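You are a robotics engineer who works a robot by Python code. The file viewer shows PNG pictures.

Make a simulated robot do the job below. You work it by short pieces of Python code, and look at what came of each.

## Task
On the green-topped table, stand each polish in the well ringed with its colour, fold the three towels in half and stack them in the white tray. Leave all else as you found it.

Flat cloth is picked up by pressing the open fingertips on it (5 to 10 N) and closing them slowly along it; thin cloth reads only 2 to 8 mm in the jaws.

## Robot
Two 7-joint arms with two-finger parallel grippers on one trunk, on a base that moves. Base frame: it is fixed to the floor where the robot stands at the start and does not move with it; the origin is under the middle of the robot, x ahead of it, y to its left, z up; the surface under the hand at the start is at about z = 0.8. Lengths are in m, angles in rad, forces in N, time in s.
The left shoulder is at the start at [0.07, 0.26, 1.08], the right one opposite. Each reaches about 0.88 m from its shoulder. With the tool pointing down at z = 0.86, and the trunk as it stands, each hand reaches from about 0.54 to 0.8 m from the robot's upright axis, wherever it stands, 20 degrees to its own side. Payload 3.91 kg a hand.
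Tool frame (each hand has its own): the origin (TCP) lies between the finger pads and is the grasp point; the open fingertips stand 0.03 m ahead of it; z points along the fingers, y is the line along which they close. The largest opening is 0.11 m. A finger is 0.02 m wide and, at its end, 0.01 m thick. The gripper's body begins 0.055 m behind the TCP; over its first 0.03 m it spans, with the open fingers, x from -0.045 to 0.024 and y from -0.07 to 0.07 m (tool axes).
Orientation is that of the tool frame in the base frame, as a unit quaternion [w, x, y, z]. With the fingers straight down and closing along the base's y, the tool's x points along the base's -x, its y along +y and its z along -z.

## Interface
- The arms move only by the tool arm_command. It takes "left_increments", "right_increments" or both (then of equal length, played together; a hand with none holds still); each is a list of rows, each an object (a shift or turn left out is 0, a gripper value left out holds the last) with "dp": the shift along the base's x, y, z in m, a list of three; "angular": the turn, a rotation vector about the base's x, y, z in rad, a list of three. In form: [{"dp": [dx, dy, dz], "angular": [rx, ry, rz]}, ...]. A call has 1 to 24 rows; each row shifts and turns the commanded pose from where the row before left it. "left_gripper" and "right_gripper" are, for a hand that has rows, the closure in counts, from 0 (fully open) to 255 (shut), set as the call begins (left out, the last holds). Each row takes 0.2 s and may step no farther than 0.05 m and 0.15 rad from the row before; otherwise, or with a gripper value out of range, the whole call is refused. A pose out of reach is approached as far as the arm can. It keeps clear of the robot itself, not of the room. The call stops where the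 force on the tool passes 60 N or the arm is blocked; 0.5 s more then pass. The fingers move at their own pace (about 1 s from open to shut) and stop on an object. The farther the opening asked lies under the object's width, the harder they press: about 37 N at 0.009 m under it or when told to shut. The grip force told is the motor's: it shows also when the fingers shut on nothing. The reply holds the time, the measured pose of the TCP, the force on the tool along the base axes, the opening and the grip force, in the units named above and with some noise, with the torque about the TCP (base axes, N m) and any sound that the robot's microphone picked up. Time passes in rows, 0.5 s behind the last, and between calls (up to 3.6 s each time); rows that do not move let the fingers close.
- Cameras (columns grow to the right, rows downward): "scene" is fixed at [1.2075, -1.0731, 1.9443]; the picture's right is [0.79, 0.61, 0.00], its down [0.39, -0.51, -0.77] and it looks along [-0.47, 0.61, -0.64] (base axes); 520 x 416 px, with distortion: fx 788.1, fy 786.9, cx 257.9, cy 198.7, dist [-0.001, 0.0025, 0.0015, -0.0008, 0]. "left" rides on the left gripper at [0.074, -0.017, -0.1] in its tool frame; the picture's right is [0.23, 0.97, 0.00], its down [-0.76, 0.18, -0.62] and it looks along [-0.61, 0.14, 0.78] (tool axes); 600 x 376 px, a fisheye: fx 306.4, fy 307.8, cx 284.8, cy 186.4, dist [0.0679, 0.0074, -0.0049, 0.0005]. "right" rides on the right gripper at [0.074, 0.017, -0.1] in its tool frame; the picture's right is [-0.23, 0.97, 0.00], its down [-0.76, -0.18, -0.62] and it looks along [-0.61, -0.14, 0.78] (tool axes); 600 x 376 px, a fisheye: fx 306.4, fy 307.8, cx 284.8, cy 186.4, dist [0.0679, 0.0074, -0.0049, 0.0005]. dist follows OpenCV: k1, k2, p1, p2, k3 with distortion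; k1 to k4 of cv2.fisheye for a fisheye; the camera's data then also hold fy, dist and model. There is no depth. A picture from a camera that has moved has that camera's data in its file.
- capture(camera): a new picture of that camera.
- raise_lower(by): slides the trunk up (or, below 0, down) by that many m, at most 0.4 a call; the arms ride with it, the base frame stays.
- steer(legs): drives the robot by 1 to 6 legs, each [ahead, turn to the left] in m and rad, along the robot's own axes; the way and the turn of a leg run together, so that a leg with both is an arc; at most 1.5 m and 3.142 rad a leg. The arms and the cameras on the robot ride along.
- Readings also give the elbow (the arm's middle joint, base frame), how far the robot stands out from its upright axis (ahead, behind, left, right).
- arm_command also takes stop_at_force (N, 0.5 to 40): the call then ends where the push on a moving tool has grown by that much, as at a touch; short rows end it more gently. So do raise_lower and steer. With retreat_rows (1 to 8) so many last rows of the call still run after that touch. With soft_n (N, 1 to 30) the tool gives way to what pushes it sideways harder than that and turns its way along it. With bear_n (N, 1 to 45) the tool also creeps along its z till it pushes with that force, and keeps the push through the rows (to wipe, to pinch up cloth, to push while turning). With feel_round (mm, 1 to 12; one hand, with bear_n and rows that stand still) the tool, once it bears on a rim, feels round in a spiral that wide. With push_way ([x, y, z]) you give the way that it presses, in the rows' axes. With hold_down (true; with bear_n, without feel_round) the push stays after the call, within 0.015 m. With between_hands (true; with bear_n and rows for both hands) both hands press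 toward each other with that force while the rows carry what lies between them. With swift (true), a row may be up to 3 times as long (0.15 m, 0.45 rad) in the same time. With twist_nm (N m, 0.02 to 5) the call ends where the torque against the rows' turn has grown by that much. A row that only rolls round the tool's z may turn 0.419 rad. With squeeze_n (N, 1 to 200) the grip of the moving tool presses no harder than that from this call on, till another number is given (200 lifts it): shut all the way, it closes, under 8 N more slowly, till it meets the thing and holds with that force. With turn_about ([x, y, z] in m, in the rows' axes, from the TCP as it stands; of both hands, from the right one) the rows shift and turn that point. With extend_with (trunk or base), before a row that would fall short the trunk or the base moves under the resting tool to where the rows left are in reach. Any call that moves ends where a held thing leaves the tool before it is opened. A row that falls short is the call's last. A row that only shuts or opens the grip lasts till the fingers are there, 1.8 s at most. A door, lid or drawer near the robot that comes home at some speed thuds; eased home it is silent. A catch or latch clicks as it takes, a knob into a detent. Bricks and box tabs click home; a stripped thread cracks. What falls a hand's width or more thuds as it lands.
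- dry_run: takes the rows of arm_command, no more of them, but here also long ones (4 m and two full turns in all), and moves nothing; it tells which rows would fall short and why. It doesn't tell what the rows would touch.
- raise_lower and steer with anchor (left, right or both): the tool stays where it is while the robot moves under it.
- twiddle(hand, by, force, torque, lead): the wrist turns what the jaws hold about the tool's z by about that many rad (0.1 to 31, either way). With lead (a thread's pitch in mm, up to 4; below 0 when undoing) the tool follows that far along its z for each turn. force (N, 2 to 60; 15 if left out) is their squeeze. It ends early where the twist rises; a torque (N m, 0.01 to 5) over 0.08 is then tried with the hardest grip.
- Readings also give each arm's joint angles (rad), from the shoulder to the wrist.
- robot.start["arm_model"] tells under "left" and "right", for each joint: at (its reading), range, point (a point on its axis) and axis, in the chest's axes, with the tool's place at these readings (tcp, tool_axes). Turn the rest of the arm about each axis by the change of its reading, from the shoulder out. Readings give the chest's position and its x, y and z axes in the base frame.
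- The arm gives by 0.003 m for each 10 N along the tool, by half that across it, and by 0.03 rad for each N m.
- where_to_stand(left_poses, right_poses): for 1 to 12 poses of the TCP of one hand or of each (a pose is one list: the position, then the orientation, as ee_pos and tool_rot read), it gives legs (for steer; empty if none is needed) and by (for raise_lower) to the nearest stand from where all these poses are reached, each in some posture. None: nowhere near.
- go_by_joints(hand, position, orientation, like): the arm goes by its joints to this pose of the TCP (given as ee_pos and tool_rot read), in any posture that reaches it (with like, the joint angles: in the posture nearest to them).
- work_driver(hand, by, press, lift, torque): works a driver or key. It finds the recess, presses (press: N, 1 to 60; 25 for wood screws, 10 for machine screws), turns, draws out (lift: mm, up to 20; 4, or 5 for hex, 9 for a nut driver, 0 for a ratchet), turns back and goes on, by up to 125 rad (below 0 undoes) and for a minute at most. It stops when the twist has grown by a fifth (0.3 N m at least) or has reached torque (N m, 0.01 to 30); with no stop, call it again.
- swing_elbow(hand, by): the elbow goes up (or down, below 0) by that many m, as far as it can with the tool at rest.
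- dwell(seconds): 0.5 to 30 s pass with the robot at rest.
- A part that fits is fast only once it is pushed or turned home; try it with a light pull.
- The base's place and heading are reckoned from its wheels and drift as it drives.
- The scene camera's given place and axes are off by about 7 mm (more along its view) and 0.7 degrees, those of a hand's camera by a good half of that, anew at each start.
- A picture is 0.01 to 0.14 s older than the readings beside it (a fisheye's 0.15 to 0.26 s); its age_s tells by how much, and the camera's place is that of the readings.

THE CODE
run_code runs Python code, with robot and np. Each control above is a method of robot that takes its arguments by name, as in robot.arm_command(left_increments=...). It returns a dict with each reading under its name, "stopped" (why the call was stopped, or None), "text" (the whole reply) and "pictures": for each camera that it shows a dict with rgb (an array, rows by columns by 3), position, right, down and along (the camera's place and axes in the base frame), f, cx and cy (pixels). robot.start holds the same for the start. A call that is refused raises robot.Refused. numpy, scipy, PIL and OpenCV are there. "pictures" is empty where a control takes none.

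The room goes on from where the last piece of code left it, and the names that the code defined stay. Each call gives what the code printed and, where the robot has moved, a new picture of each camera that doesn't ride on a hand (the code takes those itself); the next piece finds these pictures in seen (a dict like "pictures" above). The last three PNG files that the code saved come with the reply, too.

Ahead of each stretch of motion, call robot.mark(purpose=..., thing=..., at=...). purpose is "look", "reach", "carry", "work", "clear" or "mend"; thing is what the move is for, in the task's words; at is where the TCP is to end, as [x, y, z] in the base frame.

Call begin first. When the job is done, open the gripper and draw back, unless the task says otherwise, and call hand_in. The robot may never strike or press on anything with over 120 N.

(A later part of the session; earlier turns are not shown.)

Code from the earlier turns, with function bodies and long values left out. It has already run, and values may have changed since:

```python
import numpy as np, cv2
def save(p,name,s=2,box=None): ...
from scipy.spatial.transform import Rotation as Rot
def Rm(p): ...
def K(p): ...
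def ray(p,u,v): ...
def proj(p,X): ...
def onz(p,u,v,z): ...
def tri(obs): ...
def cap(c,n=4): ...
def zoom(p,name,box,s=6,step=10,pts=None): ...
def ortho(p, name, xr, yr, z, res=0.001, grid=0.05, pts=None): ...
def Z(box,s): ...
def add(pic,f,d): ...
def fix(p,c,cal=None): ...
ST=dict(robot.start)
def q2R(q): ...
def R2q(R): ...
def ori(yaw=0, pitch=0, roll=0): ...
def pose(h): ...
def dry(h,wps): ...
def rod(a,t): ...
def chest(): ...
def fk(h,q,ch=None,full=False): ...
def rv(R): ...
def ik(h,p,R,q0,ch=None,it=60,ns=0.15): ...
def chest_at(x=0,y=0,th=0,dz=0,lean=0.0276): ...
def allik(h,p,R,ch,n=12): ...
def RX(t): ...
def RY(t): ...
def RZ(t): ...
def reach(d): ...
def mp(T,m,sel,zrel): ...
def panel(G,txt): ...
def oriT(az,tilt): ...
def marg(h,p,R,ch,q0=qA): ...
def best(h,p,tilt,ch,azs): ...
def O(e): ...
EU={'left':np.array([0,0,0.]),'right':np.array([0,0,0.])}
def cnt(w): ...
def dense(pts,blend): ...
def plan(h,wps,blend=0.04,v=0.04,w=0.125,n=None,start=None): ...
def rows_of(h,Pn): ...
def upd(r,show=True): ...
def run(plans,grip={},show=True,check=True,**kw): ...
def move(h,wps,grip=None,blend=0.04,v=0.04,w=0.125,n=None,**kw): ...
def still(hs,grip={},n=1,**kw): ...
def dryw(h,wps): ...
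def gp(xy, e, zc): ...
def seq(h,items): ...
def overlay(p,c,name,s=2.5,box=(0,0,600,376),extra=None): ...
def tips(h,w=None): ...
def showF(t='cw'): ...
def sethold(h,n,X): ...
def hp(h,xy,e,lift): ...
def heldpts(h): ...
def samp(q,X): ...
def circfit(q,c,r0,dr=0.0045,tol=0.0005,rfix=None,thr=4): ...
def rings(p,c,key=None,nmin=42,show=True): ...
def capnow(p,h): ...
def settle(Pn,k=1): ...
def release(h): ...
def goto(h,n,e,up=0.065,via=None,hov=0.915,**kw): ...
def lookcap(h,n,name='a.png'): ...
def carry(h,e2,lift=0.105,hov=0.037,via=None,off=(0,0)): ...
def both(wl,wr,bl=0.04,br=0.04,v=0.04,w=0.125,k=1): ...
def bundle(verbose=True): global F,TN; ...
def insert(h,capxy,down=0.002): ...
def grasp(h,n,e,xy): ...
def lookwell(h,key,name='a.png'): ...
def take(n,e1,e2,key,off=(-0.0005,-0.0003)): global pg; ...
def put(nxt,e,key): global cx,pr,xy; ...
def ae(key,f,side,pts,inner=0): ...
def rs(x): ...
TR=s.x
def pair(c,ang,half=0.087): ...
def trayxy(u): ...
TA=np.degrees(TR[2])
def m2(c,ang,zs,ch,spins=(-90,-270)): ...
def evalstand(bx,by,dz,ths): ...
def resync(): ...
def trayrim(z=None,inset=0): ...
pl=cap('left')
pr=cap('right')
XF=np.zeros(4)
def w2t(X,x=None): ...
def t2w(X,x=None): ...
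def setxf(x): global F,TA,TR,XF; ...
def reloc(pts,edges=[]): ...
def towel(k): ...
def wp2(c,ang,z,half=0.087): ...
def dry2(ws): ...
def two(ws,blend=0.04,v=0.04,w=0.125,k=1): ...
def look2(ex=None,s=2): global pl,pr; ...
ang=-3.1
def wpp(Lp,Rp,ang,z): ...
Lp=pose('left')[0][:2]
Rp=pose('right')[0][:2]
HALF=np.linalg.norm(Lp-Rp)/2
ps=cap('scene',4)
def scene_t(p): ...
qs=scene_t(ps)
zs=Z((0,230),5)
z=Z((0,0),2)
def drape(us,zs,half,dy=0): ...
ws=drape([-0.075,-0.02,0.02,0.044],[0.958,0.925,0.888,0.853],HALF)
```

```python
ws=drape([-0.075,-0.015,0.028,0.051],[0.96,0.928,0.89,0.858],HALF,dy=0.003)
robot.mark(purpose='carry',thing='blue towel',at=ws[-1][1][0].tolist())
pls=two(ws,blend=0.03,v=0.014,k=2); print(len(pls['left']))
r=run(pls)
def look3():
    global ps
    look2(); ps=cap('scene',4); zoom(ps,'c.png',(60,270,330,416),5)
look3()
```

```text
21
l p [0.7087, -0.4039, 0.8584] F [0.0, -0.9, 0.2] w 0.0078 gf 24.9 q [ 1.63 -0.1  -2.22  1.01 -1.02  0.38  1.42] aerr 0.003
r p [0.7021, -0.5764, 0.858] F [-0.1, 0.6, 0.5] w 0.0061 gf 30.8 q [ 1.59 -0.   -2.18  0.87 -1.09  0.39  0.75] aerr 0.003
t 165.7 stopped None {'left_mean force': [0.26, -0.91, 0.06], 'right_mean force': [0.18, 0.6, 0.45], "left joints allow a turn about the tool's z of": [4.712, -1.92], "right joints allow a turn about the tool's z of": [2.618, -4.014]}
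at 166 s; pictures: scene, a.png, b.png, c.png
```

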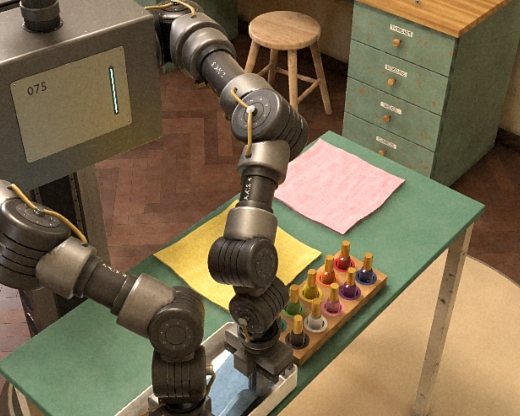

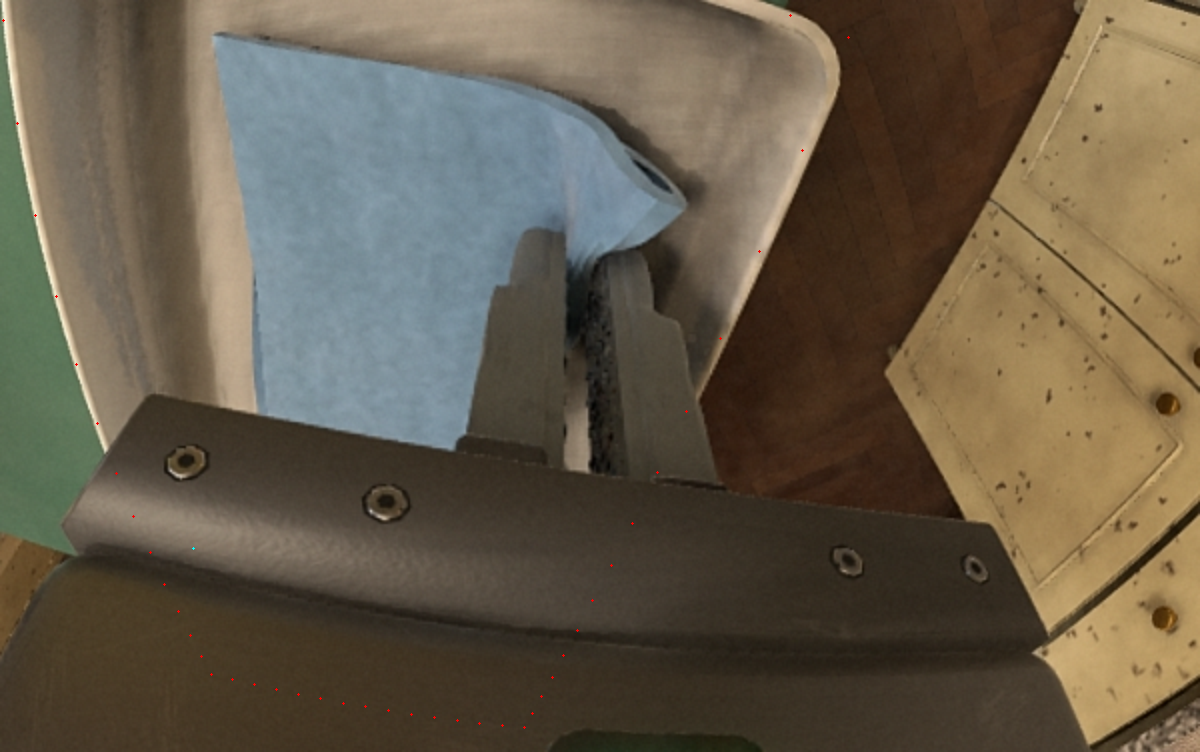

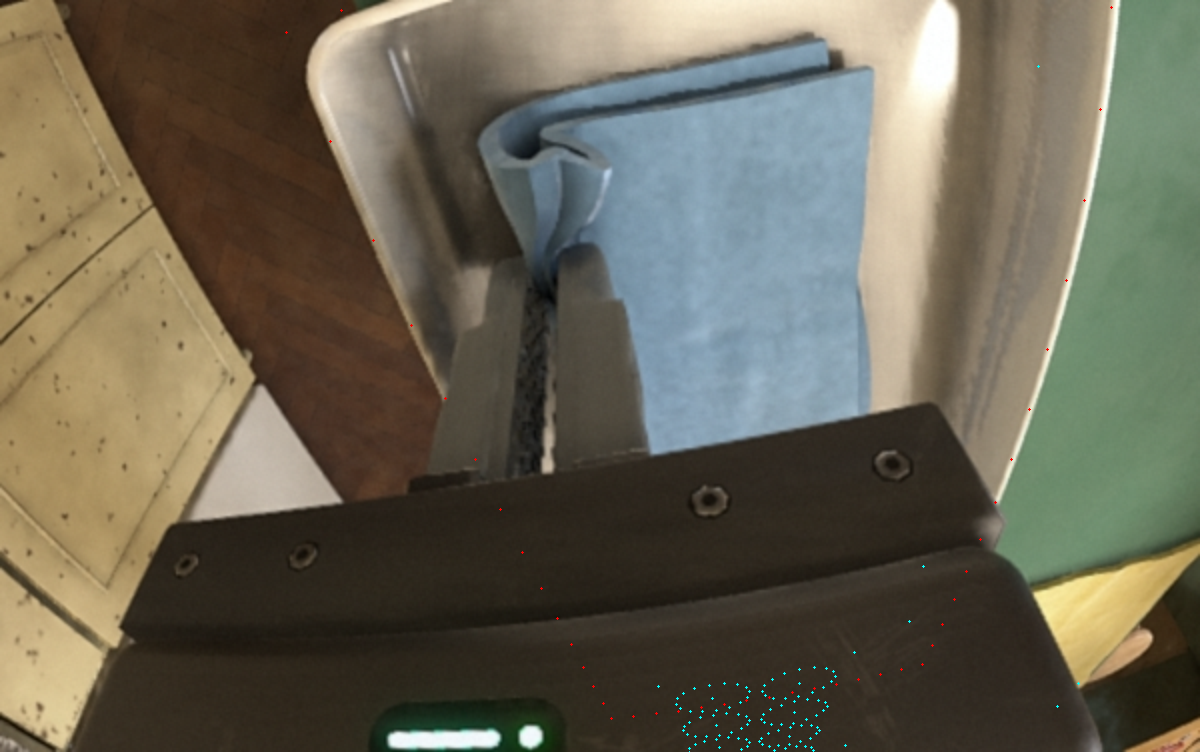

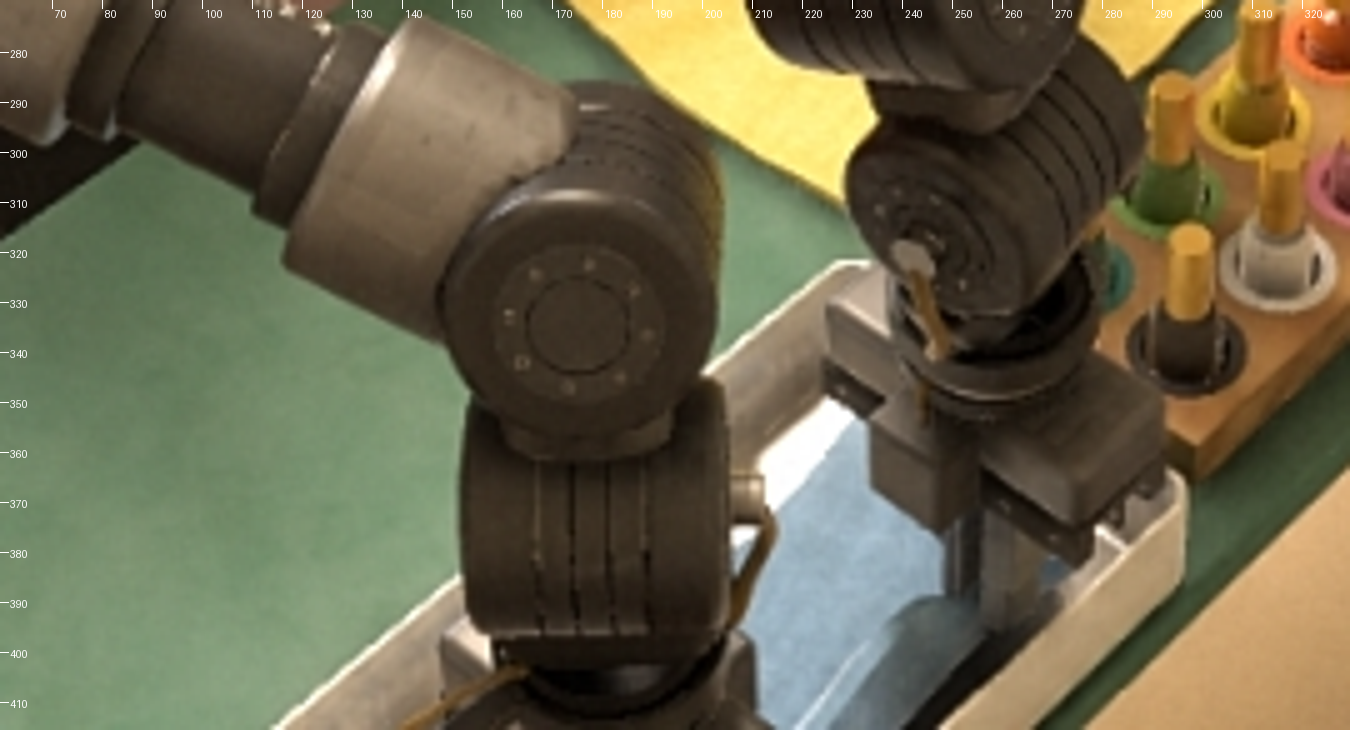

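```python
def tl(X): return (Rot.from_euler('z',-TR[2]).apply(np.array(X)-[TR[0],TR[1],0])*1000).round(0)
z=Z((0,0),2); ql=fix(pl,'left'); qr=fix(pr,'right')
print('L corner',tl(onz(ql,*z(217,35),0.812)),'R top',tl(onz(qr,*z(872,70),0.812)),'R low',tl(onz(qr,*z(825,40),0.807)))
print('far rim',tl(onz(ql,*z(760,275),0.85)),tl(onz(qr,*z(370,240),0.85)),'near rim',tl(onz(ql,*z(33,215),0.85)),tl(onz(qr,*z(1087,200),0.85)),'hands',tl(pose('left')[0]),tl(pose('right')[0]))
print('crest L',tl(onz(ql,*z(688,208),0.835)),'R',tl(onz(qr,*z(480,140),0.82)),tl(onz(qr,*z(610,170),0.83)))
```

```text
L corner [-48. 128. 812.] R top [ -39. -118.  812.] R low [ -29. -126.  807.]
far rim [ 83. 110. 850.] [  81. -115.  850.] near rim [-80.  93. 850.] [-80. -93. 850.] hands [ 50.  89. 858.] [ 51. -83. 858.]
crest L [ 68. 115. 835.] R [  59. -121.  820.] [  31. -110.  830.]
at 166 s; pictures: none, as the robot has not moved
```

```python
robot.mark(purpose='clear',thing='blue towel',at=drape([0.045],[0.95],HALF,0.003)[0][1][0].tolist())
w=drape([0.045],[0.857],HALF,0.003)[0]
r=run({h:np.array([np.r_[w[i][0],w[i][1]]]*3) for i,h in enumerate(['left','right'])},{'left':0.03,'right':0.03})
r=run(two(drape([0.045,0.02],[0.92,0.95],HALF,0.003),blend=0.02,v=0.025,k=1))
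look3()
```

```text
l p [0.7041, -0.4029, 0.8568] F [0.3, 0.2, 0.2] w 0.0298 gf 0.0 q [ 1.63 -0.09 -2.21  1.04 -1.02  0.36  1.43] aerr 0.003
r p [0.6954, -0.5766, 0.8577] F [0.0, -0.3, 0.4] w 0.0301 gf 0.0 q [ 1.6   0.02 -2.15  0.93 -1.1   0.35  0.78] aerr 0.008
t 166.4 stopped None {'left_mean force': [0.18, 0.02, 0.24], 'right_mean force': [-0.12, -0.19, 0.3], "left joints allow a turn about the tool's z of": [4.712, -1.92], "right joints allow a turn about the tool's z of": [2.618, -4.014]}
l p [0.6791, -0.4019, 0.9506] F [0.1, 0.0, -0.1] w 0.0298 gf 0.2 q [ 1.81 -0.02 -2.07  1.28 -1.15  0.37  1.52] aerr 0.005
r p [0.6713, -0.5746, 0.9496] F [-0.1, -0.4, 0.4] w 0.0301 gf 0.0 q [ 1.78  0.12 -2.06  1.2  -1.21  0.36  0.88] aerr 0.008
t 168.2 stopped None {"left joints allow a turn about the tool's z of": [4.712, -1.571], "right joints allow a turn about the tool's z of": [2.269, -4.189]}
at 168 s; pictures: scene, a.png, b.png, c.png
```

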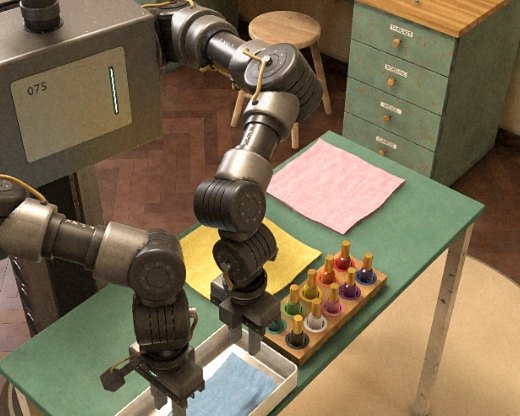

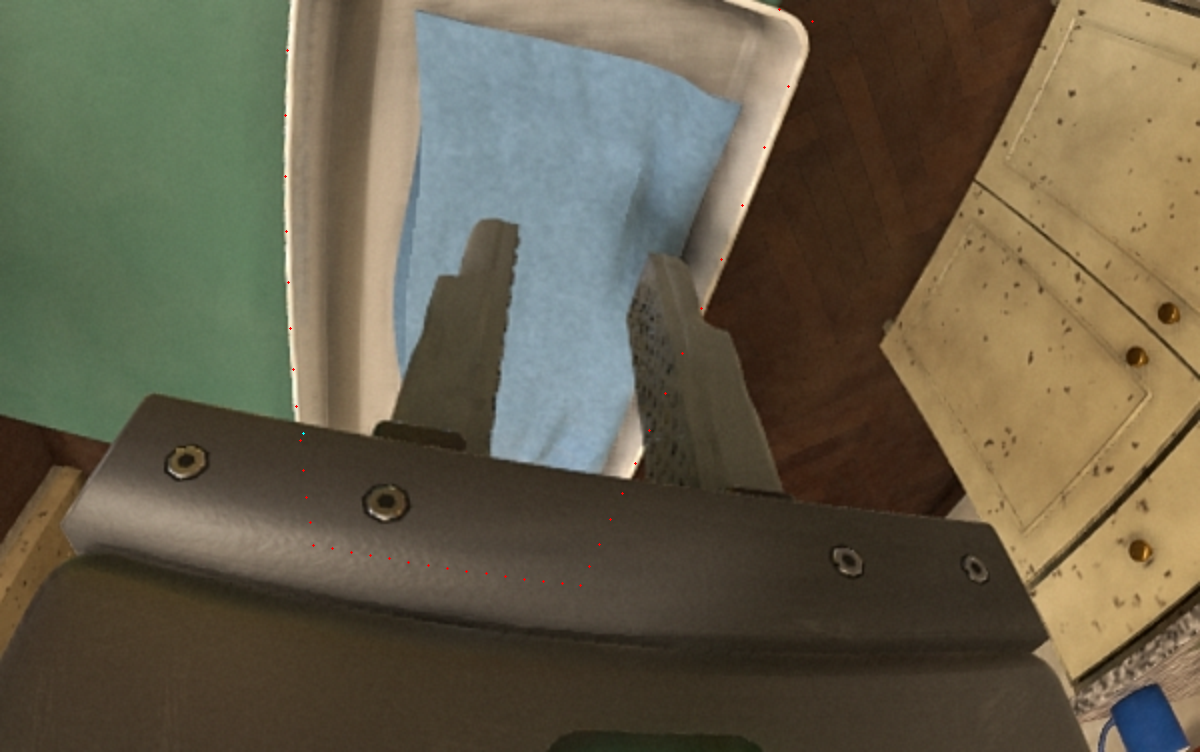

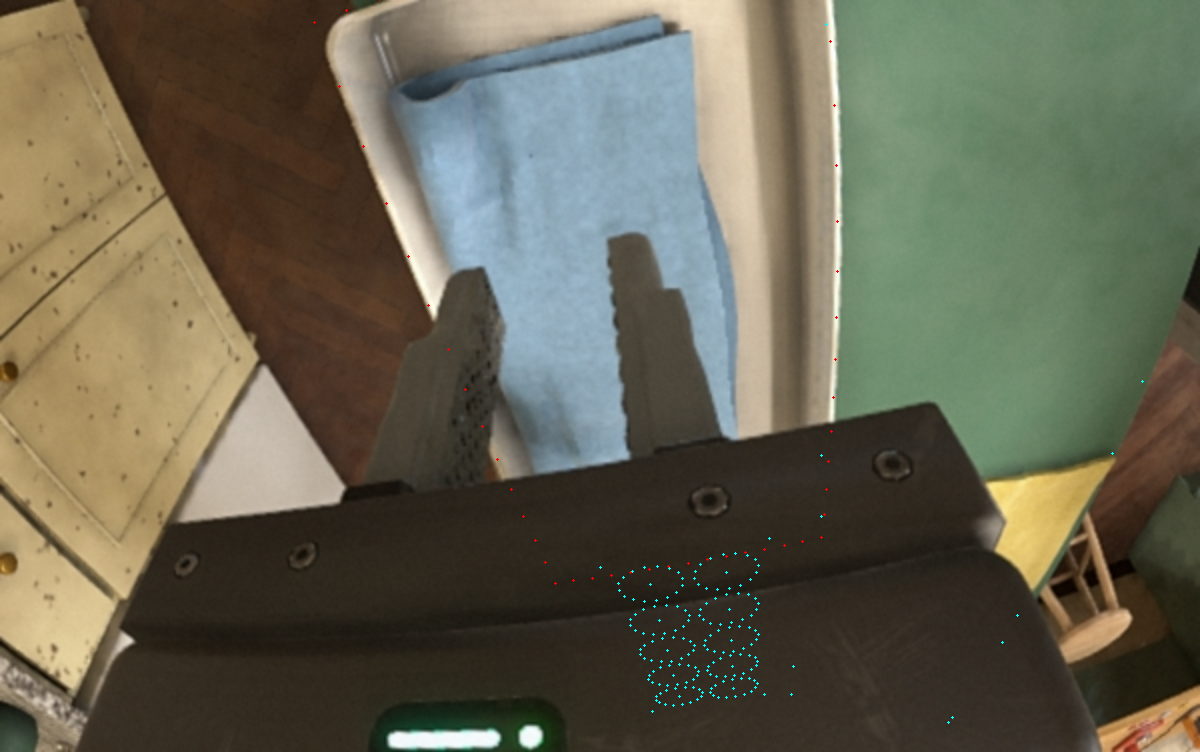

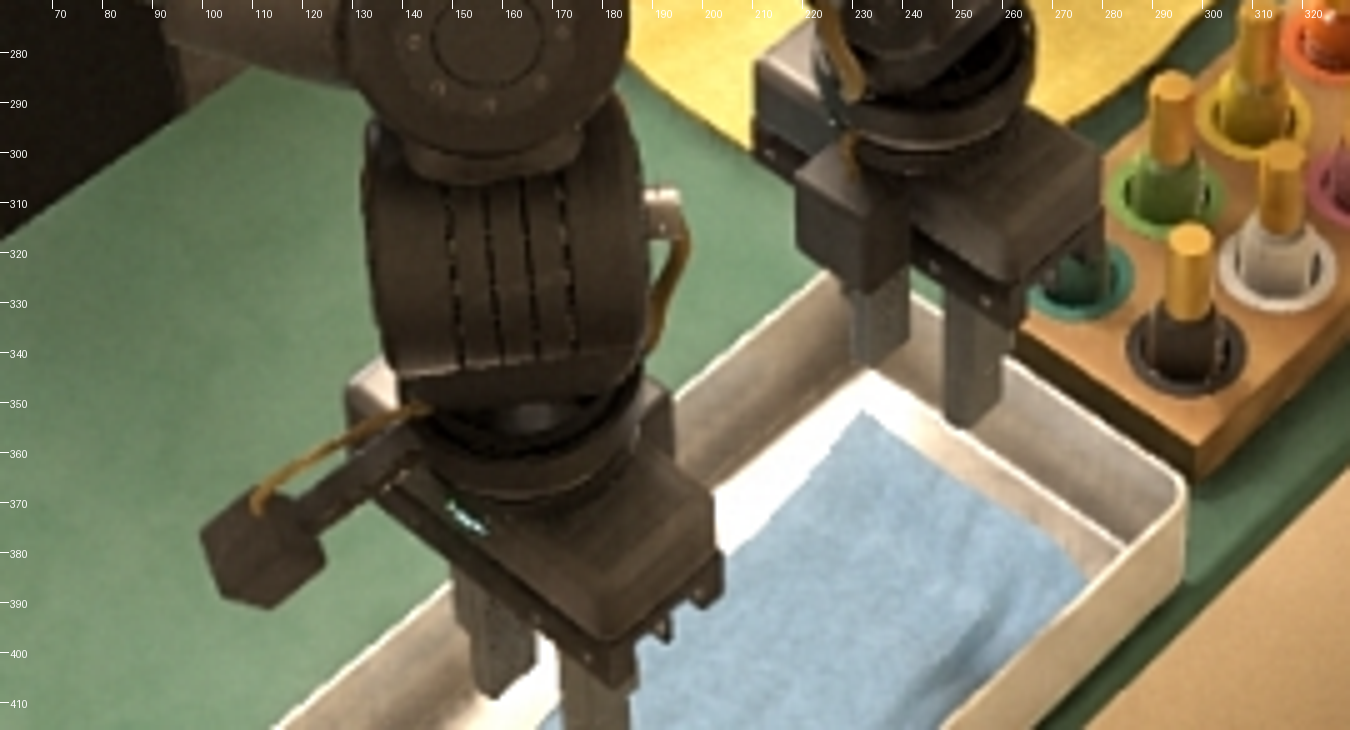

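```python
z=Z((0,0),2); ql=fix(pl,'left'); qr=fix(pr,'right'); qs=scene_t(ps); zs=Z((60,270),5)
print('L corner',tri([(ql,*z(416,11)),(qs,*zs(863,410))]),tl(onz(ql,*z(416,11),0.812)),'fold L',tl(onz(ql,*z(743,104),0.818)),'R top',tl(onz(qr,*z(691,31),0.812)),'R low',tl(onz(qr,*z(660,17),0.807)),'fold R',tl(onz(qr,*z(392,92),0.82)))
bx,by,bth=ST['robot x, y, heading']; dz=ST['chest position'][2]-1.083; print(bx,by,np.degrees(bth),dz,ST['chest axes'])
for k,hs in [('y',range(6,30,3)),('p',range(38,58,3))]:
    c,ang=towel(k); print(k,c,ang,[(t,round(m2(c,ang,[0.83,0.98],chest_at(bx,by,t,dz,0)),2),round(m2(c,ang,[0.83,0.98],chest_at(bx,by,t,dz,0.0276)),2)) for t in hs])
```

```text
L corner (array([ 0.614, -0.361,  0.811]), [0.0010531814508962353, 0.0010531814508964667]) [-47. 127. 812.] fold L [ 79. 121. 818.] R top [ -41. -119.  812.] R low [ -31. -126.  807.] fold R [  74. -125.  820.]
0.1039 -0.2936 -14.438536437296746 0.13390000000000013 [[0.9682, -0.2502, -0.0003], [0.2502, 0.9682, 0.0], [0.0003, -0.0001, 1.0]]
y [ 0.452 -0.148] -4.97097667903715 [(6, 0.12, 0.1), (9, 0.17, 0.15), (12, 0.23, 0.19), (15, 0.28, 0.24), (18, 0.23, 0.29), (21, 0.18, 0.25), (24, 0.13, 0.2), (27, 0.08, 0.14)]
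p [0.468 0.172] -1.9020354641636743 [(38, 0.11, 0.0), (41, 0.18, 0.09), (44, 0.26, 0.17), (47, 0.31, 0.25), (50, 0.17, 0.28), (53, np.float64(-0.01), 0.12), (56, np.float64(-0.03), np.float64(-0.01))]
at 168 s; pictures: none, as the robot has not moved
```

```python
c,ang=towel('y')
robot.mark(purpose='reach',thing='yellow towel',at=wp2(c,ang,0.834)[1][0].tolist())
def turn_to(deg):
    r=upd(robot.steer(legs=[[0,float(np.radians(deg)-ST['robot x, y, heading'][2])]])); resync(); print(ST['robot x, y, heading'],ST['chest axes'],EU); return r
r=turn_to(16)
look2()
print(dry2([wp2(c,ang,0.93),wp2(c,ang,0.83),wp2(c,ang,0.97)]))
```

```text
l p [0.6523, -0.0947, 0.9501] F [0.0, 0.1, 0.1] w 0.0298 gf 0.0 q [ 1.81 -0.02 -2.07  1.28 -1.15  0.37  1.52] aerr 0.531
r p [0.7332, -0.2476, 0.9493] F [0.5, -0.4, 0.3] w 0.0301 gf 0.0 q [ 1.78  0.12 -2.06  1.2  -1.21  0.36  0.88] aerr 0.543
t 170.5 stopped None 
[0.1065, -0.2994, 0.288] [[0.9608, 0.2774, -0.0002], [-0.2774, 0.9608, -0.0005], [0.0001, 0.0005, 1.0]] {'left': array([ 27.738,   0.   , -90.   ]), 'right': array([  28.406,    0.   , -270.   ])}
every row is in reach
at 171 s; pictures: scene, a.png, b.png
```

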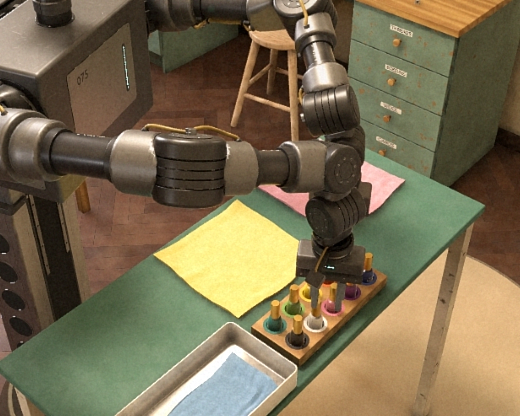

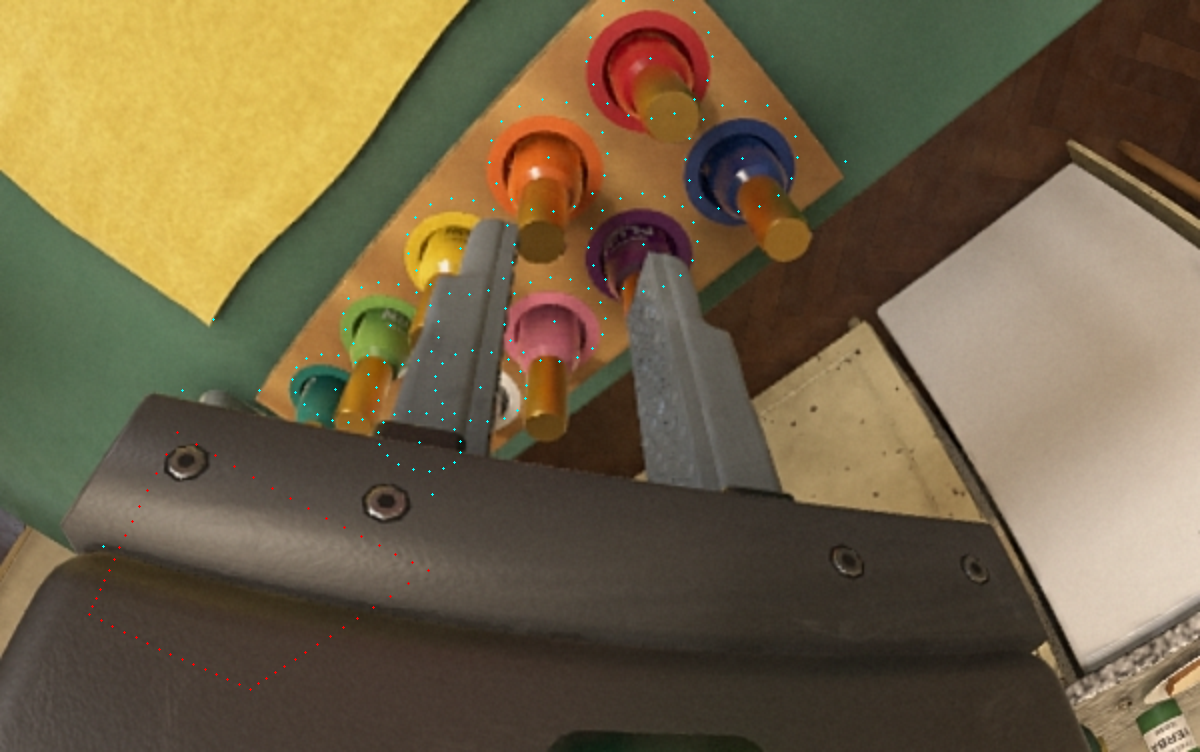

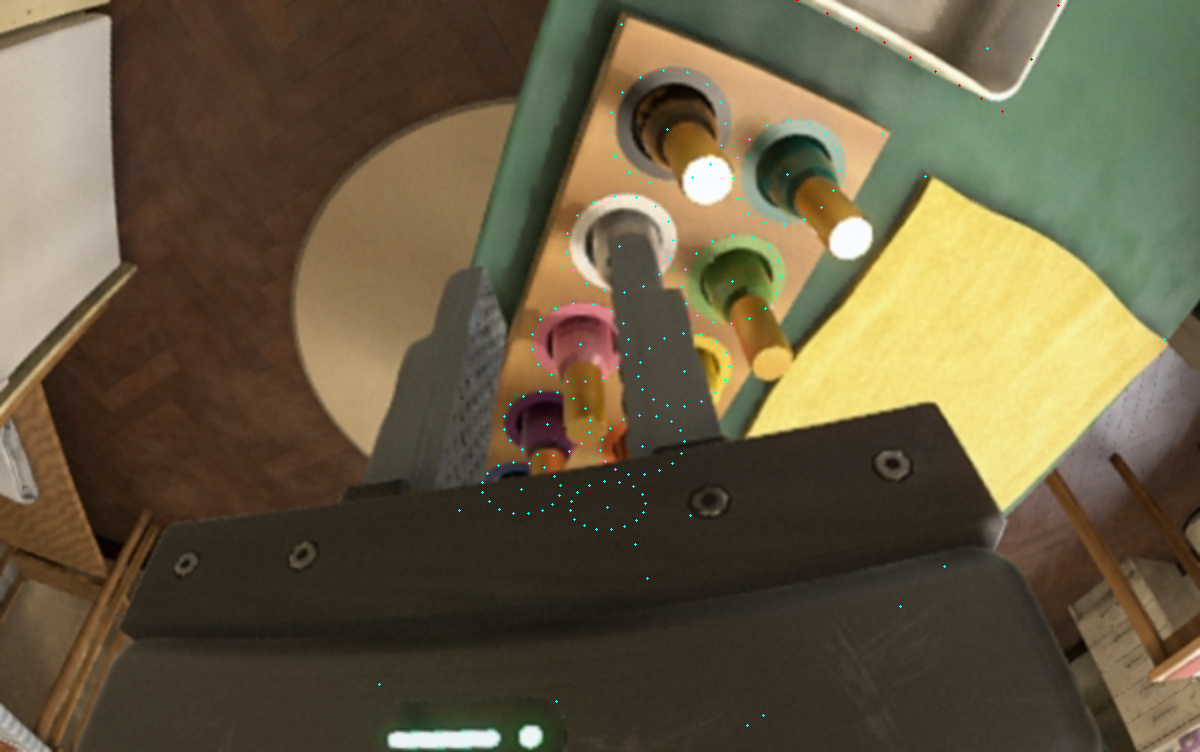

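```python
z=Z((0,0),2); ql=fix(pl,'left'); qr=fix(pr,'right')
reloc([(ql,k,z(*v)) for k,v in dict(k_FL=(843,180),k_NR=(256,400),t_yFR=(211,324),w_red=(649,72),w_blue=(740,172),w_orange=(545,166)).items()]+[(qr,k,z(*v)) for k,v in dict(k_FR=(625,14),k_NR=(890,131),t_yFR=(930,177),t_yNR=(1166,343),w_black=(674,122),w_teal=(794,170)).items()])
c,ang=towel('y')
pls=two([wp2(c,ang,0.955),wp2(c,ang,0.905)],blend=0.05); print(len(pls['left']))
r=run(pls,{'left':0.052,'right':0.052}); look2()
```

```text
XF mm [ 5.9  5.8 -2.7 -0.6] res [ 1.  -1.2  1.  -1.7  0.6  1.1 -0.3 -0.3 -0.5 -0.1 -1.6  0.9  0.8  0.1 -0.4  0.1 -0.   1.2  0.9 -0.  -0.7  0.  -0.8  0.  -0.3]
11
l p [0.4618, -0.0628, 0.9052] F [0.1, 0.0, 0.2] w 0.0518 gf 0.1 q [ 1.79  0.26 -2.08  2.14 -1.08 -0.06  1.44] aerr 0.003
r p [0.4444, -0.2361, 0.9049] F [0.0, -0.4, 0.3] w 0.0521 gf 0.0 q [ 1.7  -0.01 -1.92  2.17 -1.21 -0.08  2.53] aerr 0.005
t 173.2 stopped None {"left joints allow a turn about the tool's z of": [4.363, -1.571], "right joints allow a turn about the tool's z of": [0.349, -5.585]}
at 173 s; pictures: scene, a.png, b.png
```

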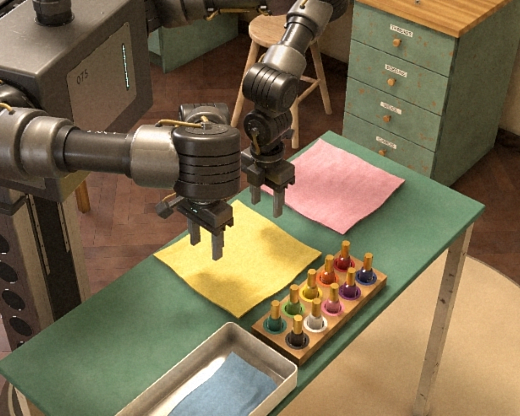

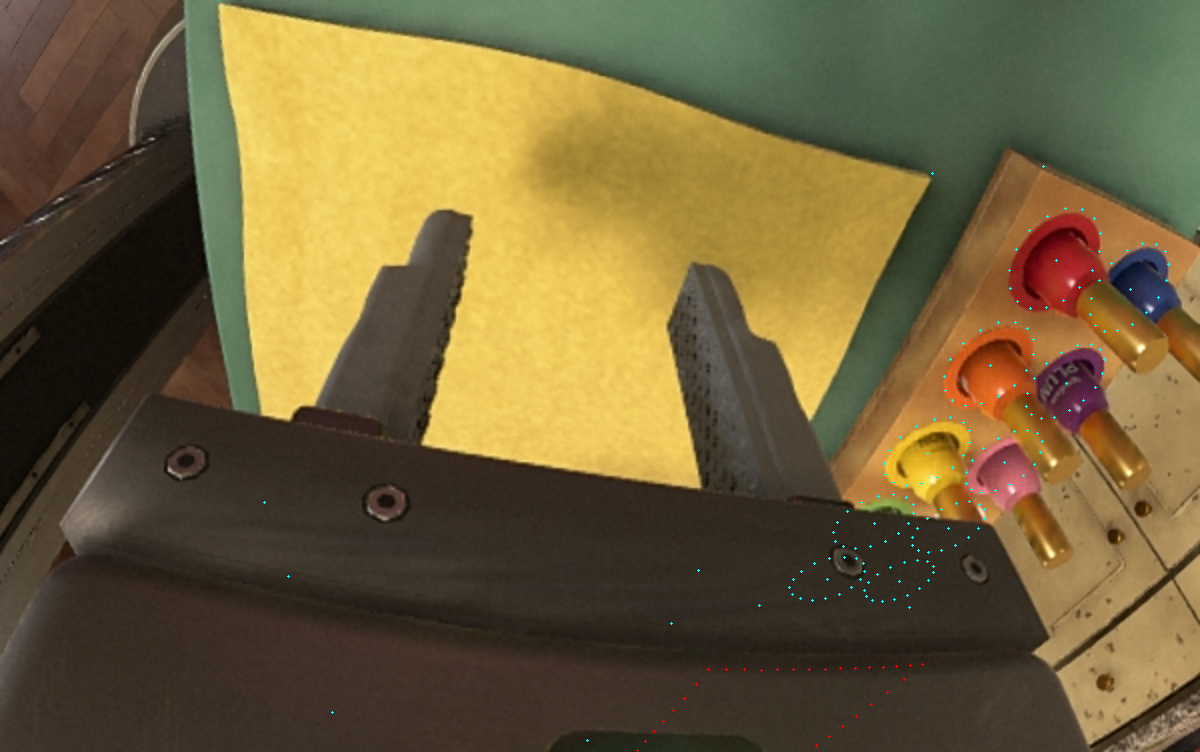

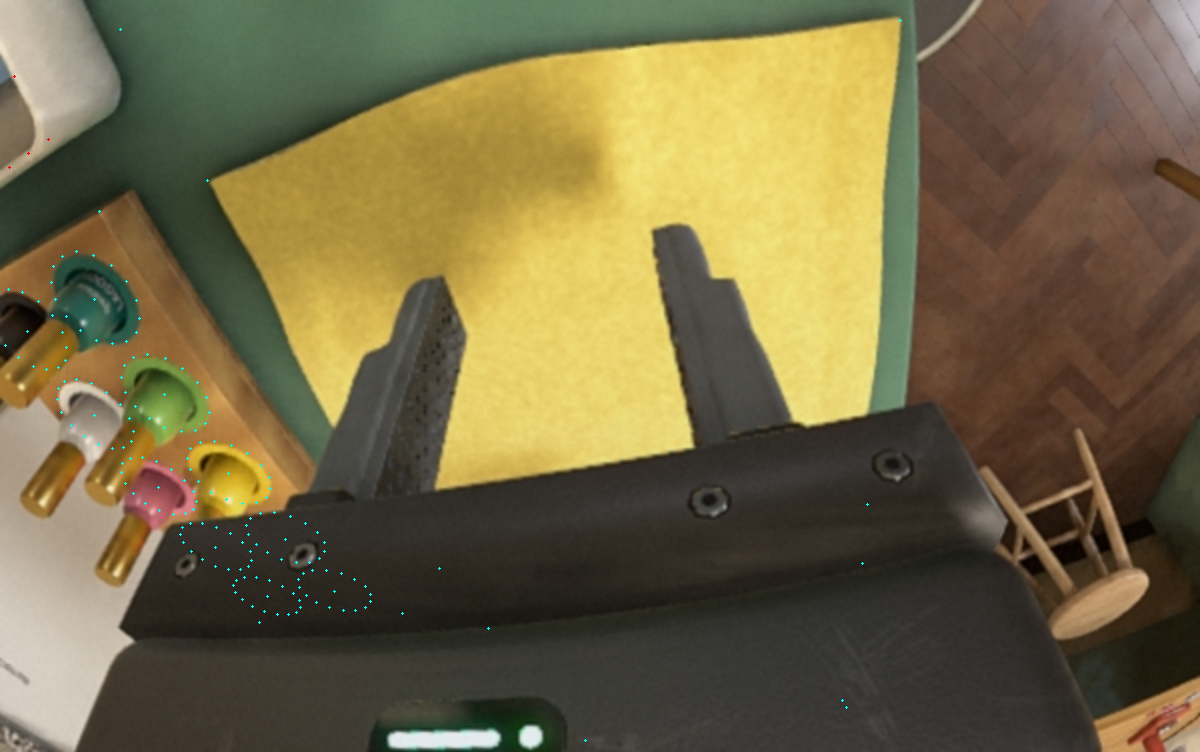

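```python
def pinchpts(NL,FL,NR,FR):
    z=Z((0,0),2); ql=fix(pl,'left'); qr=fix(pr,'right')
    NL=onz(ql,*z(*NL),0.805);FL=onz(ql,*z(*FL),0.805);NR=onz(qr,*z(*NR),0.805);FR=onz(qr,*z(*FR),0.805)
    L=(NL+FL)[:2]/2;R=(NR+FR)[:2]/2; d=L-R; a=np.degrees(np.arctan2(d[1],d[0]))-90
    print(np.linalg.norm(NL-FL),np.linalg.norm(NR-FR),np.linalg.norm(d),a); Lp,Rp=pair((L+R)/2+[0.001,0],a); print(Lp,Rp,pose('left')[0],pose('right')[0]); return Lp,Rp,a
def pinch(Lp,Rp,ang):
    run(two([wpp(Lp,Rp,ang,0.841)],v=0.025,k=0),show=False)
    still(['left','right'],n=6,bear_n=7)
    assert min(ST['left_contact_force'][2],ST['right_contact_force'][2])>4
    still(['left','right'],{'left':0,'right':0},n=5,bear_n=7,squeeze_n=25)
Lp,Rp,ang=pinchpts((219,5),(931,176),(901,17),(211,181))
assert np.linalg.norm(Lp-pose('left')[0][:2])<0.008 and np.linalg.norm(Rp-pose('right')[0][:2])<0.008
pinch(Lp,Rp,ang); look2()
```

```text
0.2530824926882062 0.25135498433817016 0.24818115624745096 -5.880387056789644
[ 0.463 -0.064] [ 0.445 -0.237] [ 0.462 -0.063  0.905] [ 0.444 -0.236  0.905]
l p [0.4633, -0.064, 0.8337] F [0.1, 0.7, 4.8] w 0.0518 gf 0.1 q [ 1.63  0.23 -2.15  2.02 -1.03 -0.18  1.34] aerr 0.001
r p [0.4451, -0.2369, 0.8335] F [0.9, -1.1, 6.8] w 0.0521 gf 0.2 q [ 1.56 -0.02 -2.04  2.06 -1.15 -0.23  2.42] aerr 0.006
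t 175.8 stopped None {'left_mean force': [0.02, 0.36, 2.3], 'right_mean force': [0.38, -0.58, 1.81], "left joints allow a turn about the tool's z of": [4.363, -1.745], "right joints allow a turn about the tool's z of": [0.524, -5.411]}
l p [0.4631, -0.0647, 0.8337] F [1.1, -1.1, 5.3] w 0.0058 gf 23.9 q [ 1.63  0.23 -2.15  2.02 -1.03 -0.18  1.34] aerr 0.005
r p [0.4455, -0.2363, 0.834] F [0.6, 1.8, 6.8] w 0.0065 gf 29.4 q [ 1.56 -0.02 -2.04  2.05 -1.16 -0.22  2.42] aerr 0.008
t 178.9 stopped None {'left_mean force': [0.59, -1.17, 6.71], 'right_mean force': [0.31, 1.65, 6.72], "left joints allow a turn about the tool's z of": [4.363, -1.745], "right joints allow a turn about the tool's z of": [0.524, -5.411]}
at 179 s; pictures: scene, a.png, b.png
```

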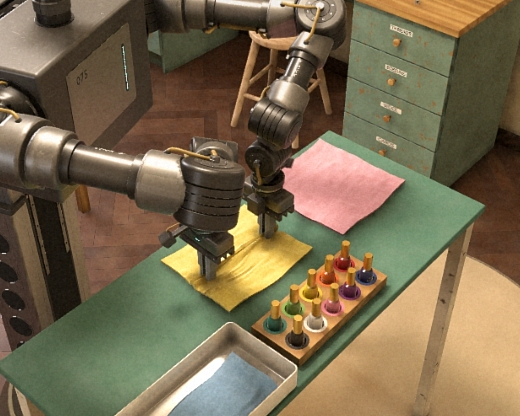

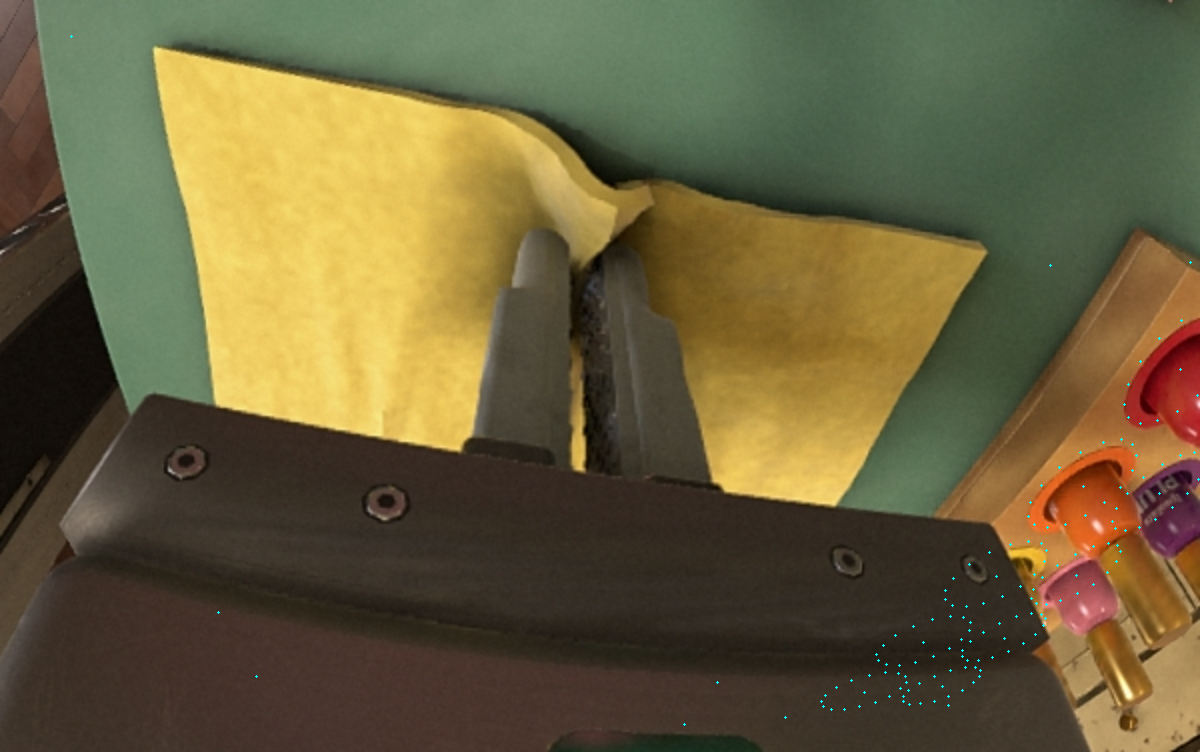

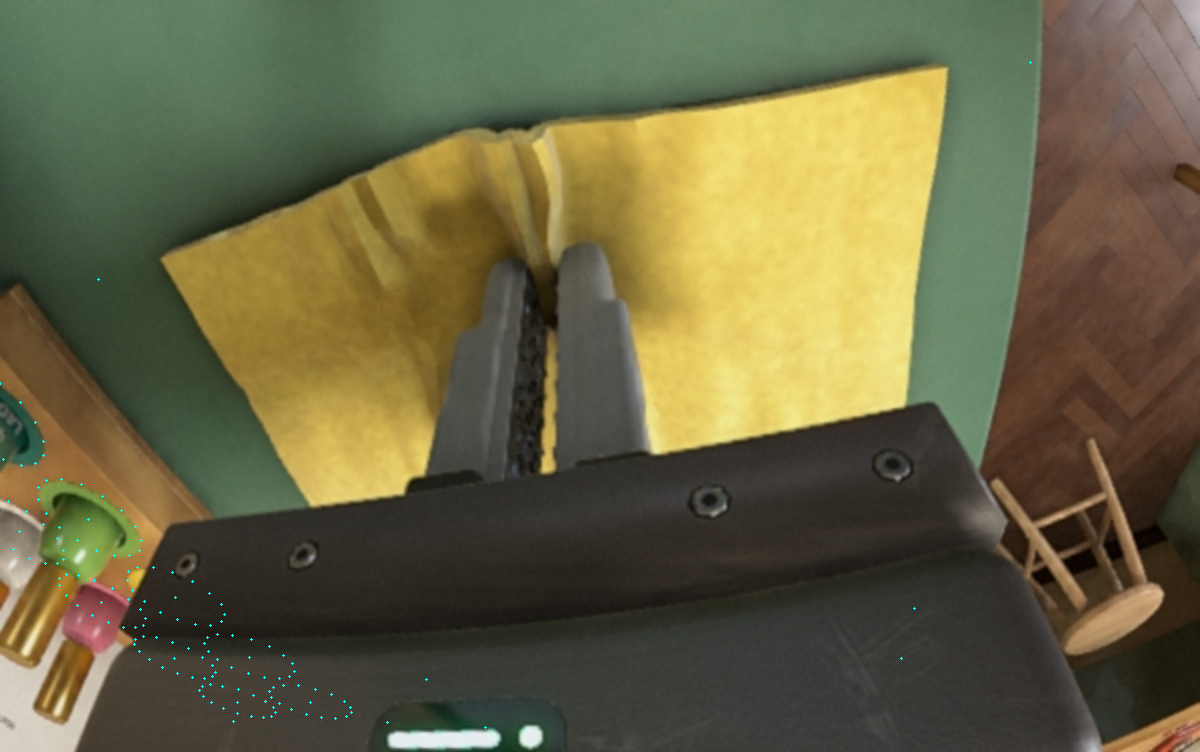

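```python
def plan2(ws,half,blend=0.04,v=0.02,w=0.07,k=1):
    L,R=pose('left')[0],pose('right')[0]; d=(L-R)[:2]; a0=np.degrees(np.arctan2(d[1],d[0]))-90; h0=np.linalg.norm(d)/2
    s0=np.r_[(L+R)/2,a0,0,0]
    Pn=plan('left',[(np.r_[c,z],(a,0,0)) for c,a,z in ws],blend,v,w,start=s0); out={'left':[],'right':[]}
    for i,x in enumerate(Pn):
        hh=h0+(half-h0)*min(1,(i+1)/5); l,r=wp2(x[:2],x[3],x[2],hh); out['left'].append(np.r_[l[0],l[1]]); out['right'].append(np.r_[r[0],r[1]])
    return {h:settle(np.array(out[h]),k) for h in out}
def preturn(th_after,u=-0.19):
    bx,by,bth=ST['robot x, y, heading']; d=np.degrees(bth)-th_after
    c=Rot.from_euler('z',d,degrees=True).apply(np.r_[trayxy(u)-[bx,by],0])[:2]+[bx,by]; return c,TA+d
HALF=np.linalg.norm((pose('left')[0]-pose('right')[0])[:2])/2
c0_=(pose('left')[0]+pose('right')[0])[:2]/2; c1,a1=preturn(-14.5); print(c1,a1,HALF)
pls=plan2([(c0_,ang,0.985),(c1,a1,0.995)],HALF,blend=0.035,v=0.018); print(len(pls['left']))
robot.mark(purpose='work',thing='yellow towel (fold in half)',at=pls['right'][-1][:3].tolist())
r=run(pls); look2()
```

```text
[ 0.506 -0.273] 27.571202862897216 0.08625010144921572
19
l p [0.4663, -0.1966, 0.9926] F [0.6, -0.9, -0.3] w 0.0052 gf 21.2 q [ 1.95 -0.05 -1.84  2.05 -1.14  0.2   2.29] aerr 0.003
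r p [0.5455, -0.3508, 0.9917] F [-0.5, 0.6, 0.3] w 0.0062 gf 27.9 q [ 1.96  0.44 -1.96  2.27 -1.19  0.14  1.59] aerr 0.004
t 183.1 stopped None {"left joints allow a turn about the tool's z of": [5.411, -0.698], "right joints allow a turn about the tool's z of": [1.396, -4.538]}
at 183 s; pictures: scene, a.png, b.png
```

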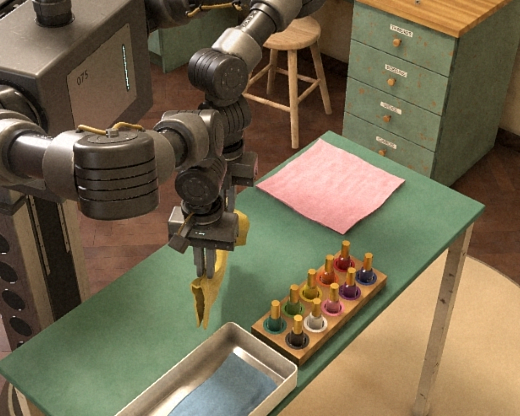

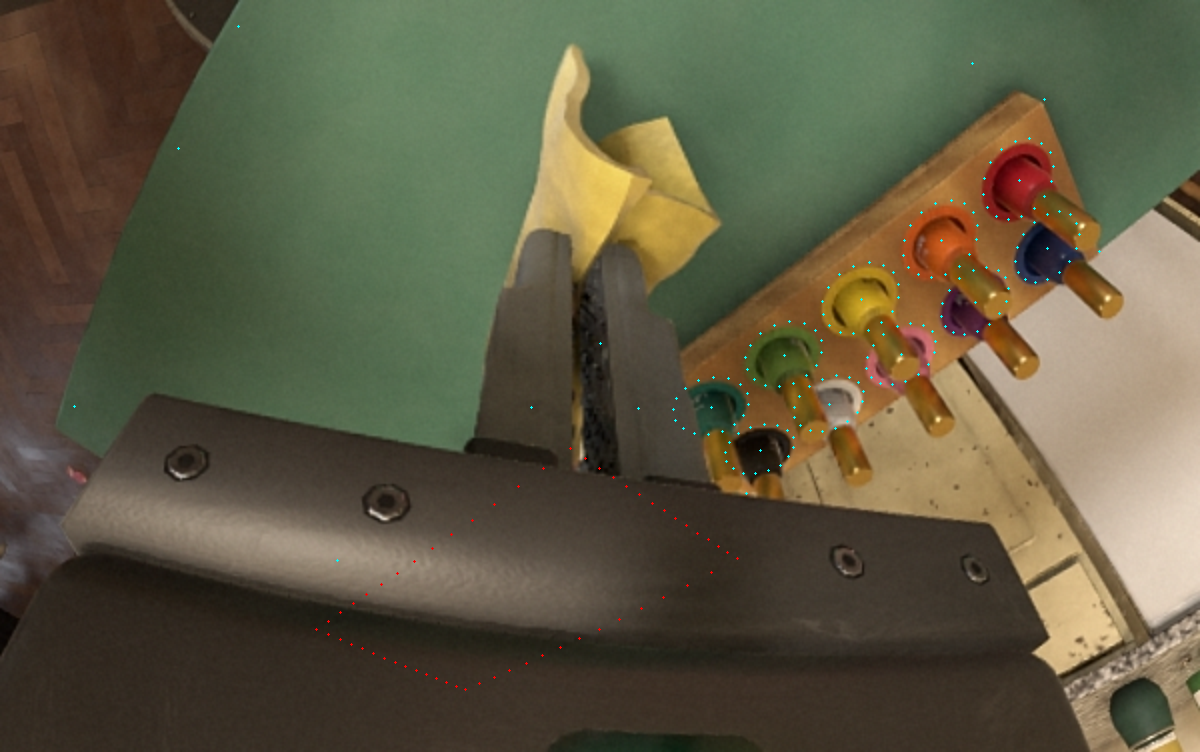

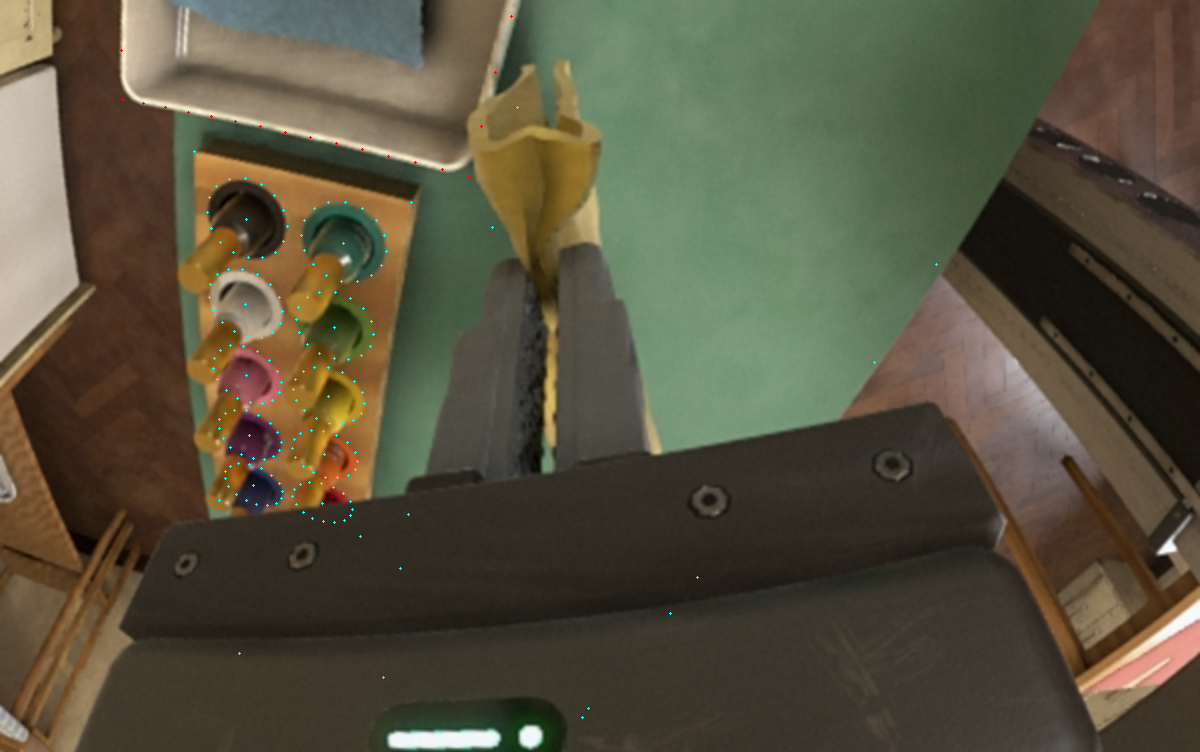

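```python
robot.mark(purpose='carry',thing='yellow towel',at=drape([0.045],[0.866],HALF)[0][1][0].tolist())
r=turn_to(-14.5); look2(); ps=cap('scene',4); zoom(ps,'c.png',(0,230,320,416),5)
```

```text
l p [0.4678, -0.3911, 0.992] F [-0.1, -1.3, -0.1] w 0.005 gf 21.0 q [ 1.95 -0.05 -1.84  2.05 -1.15  0.2   2.3 ] aerr 0.521
r p [0.4599, -0.5646, 0.9922] F [-0.2, 0.8, 0.1] w 0.0061 gf 27.4 q [ 1.96  0.44 -1.96  2.26 -1.19  0.14  1.58] aerr 0.518
t 185.6 stopped None 
[0.1041, -0.297, -0.245] [[0.9705, -0.2411, -0.0002], [0.2411, 0.9705, 0.0006], [0.0, -0.0007, 1.0]] {'left': array([ -2.269,   0.   , -90.   ]), 'right': array([  -2.107,    0.   , -270.   ])}
at 187 s; pictures: scene, a.png, b.png, c.png
```

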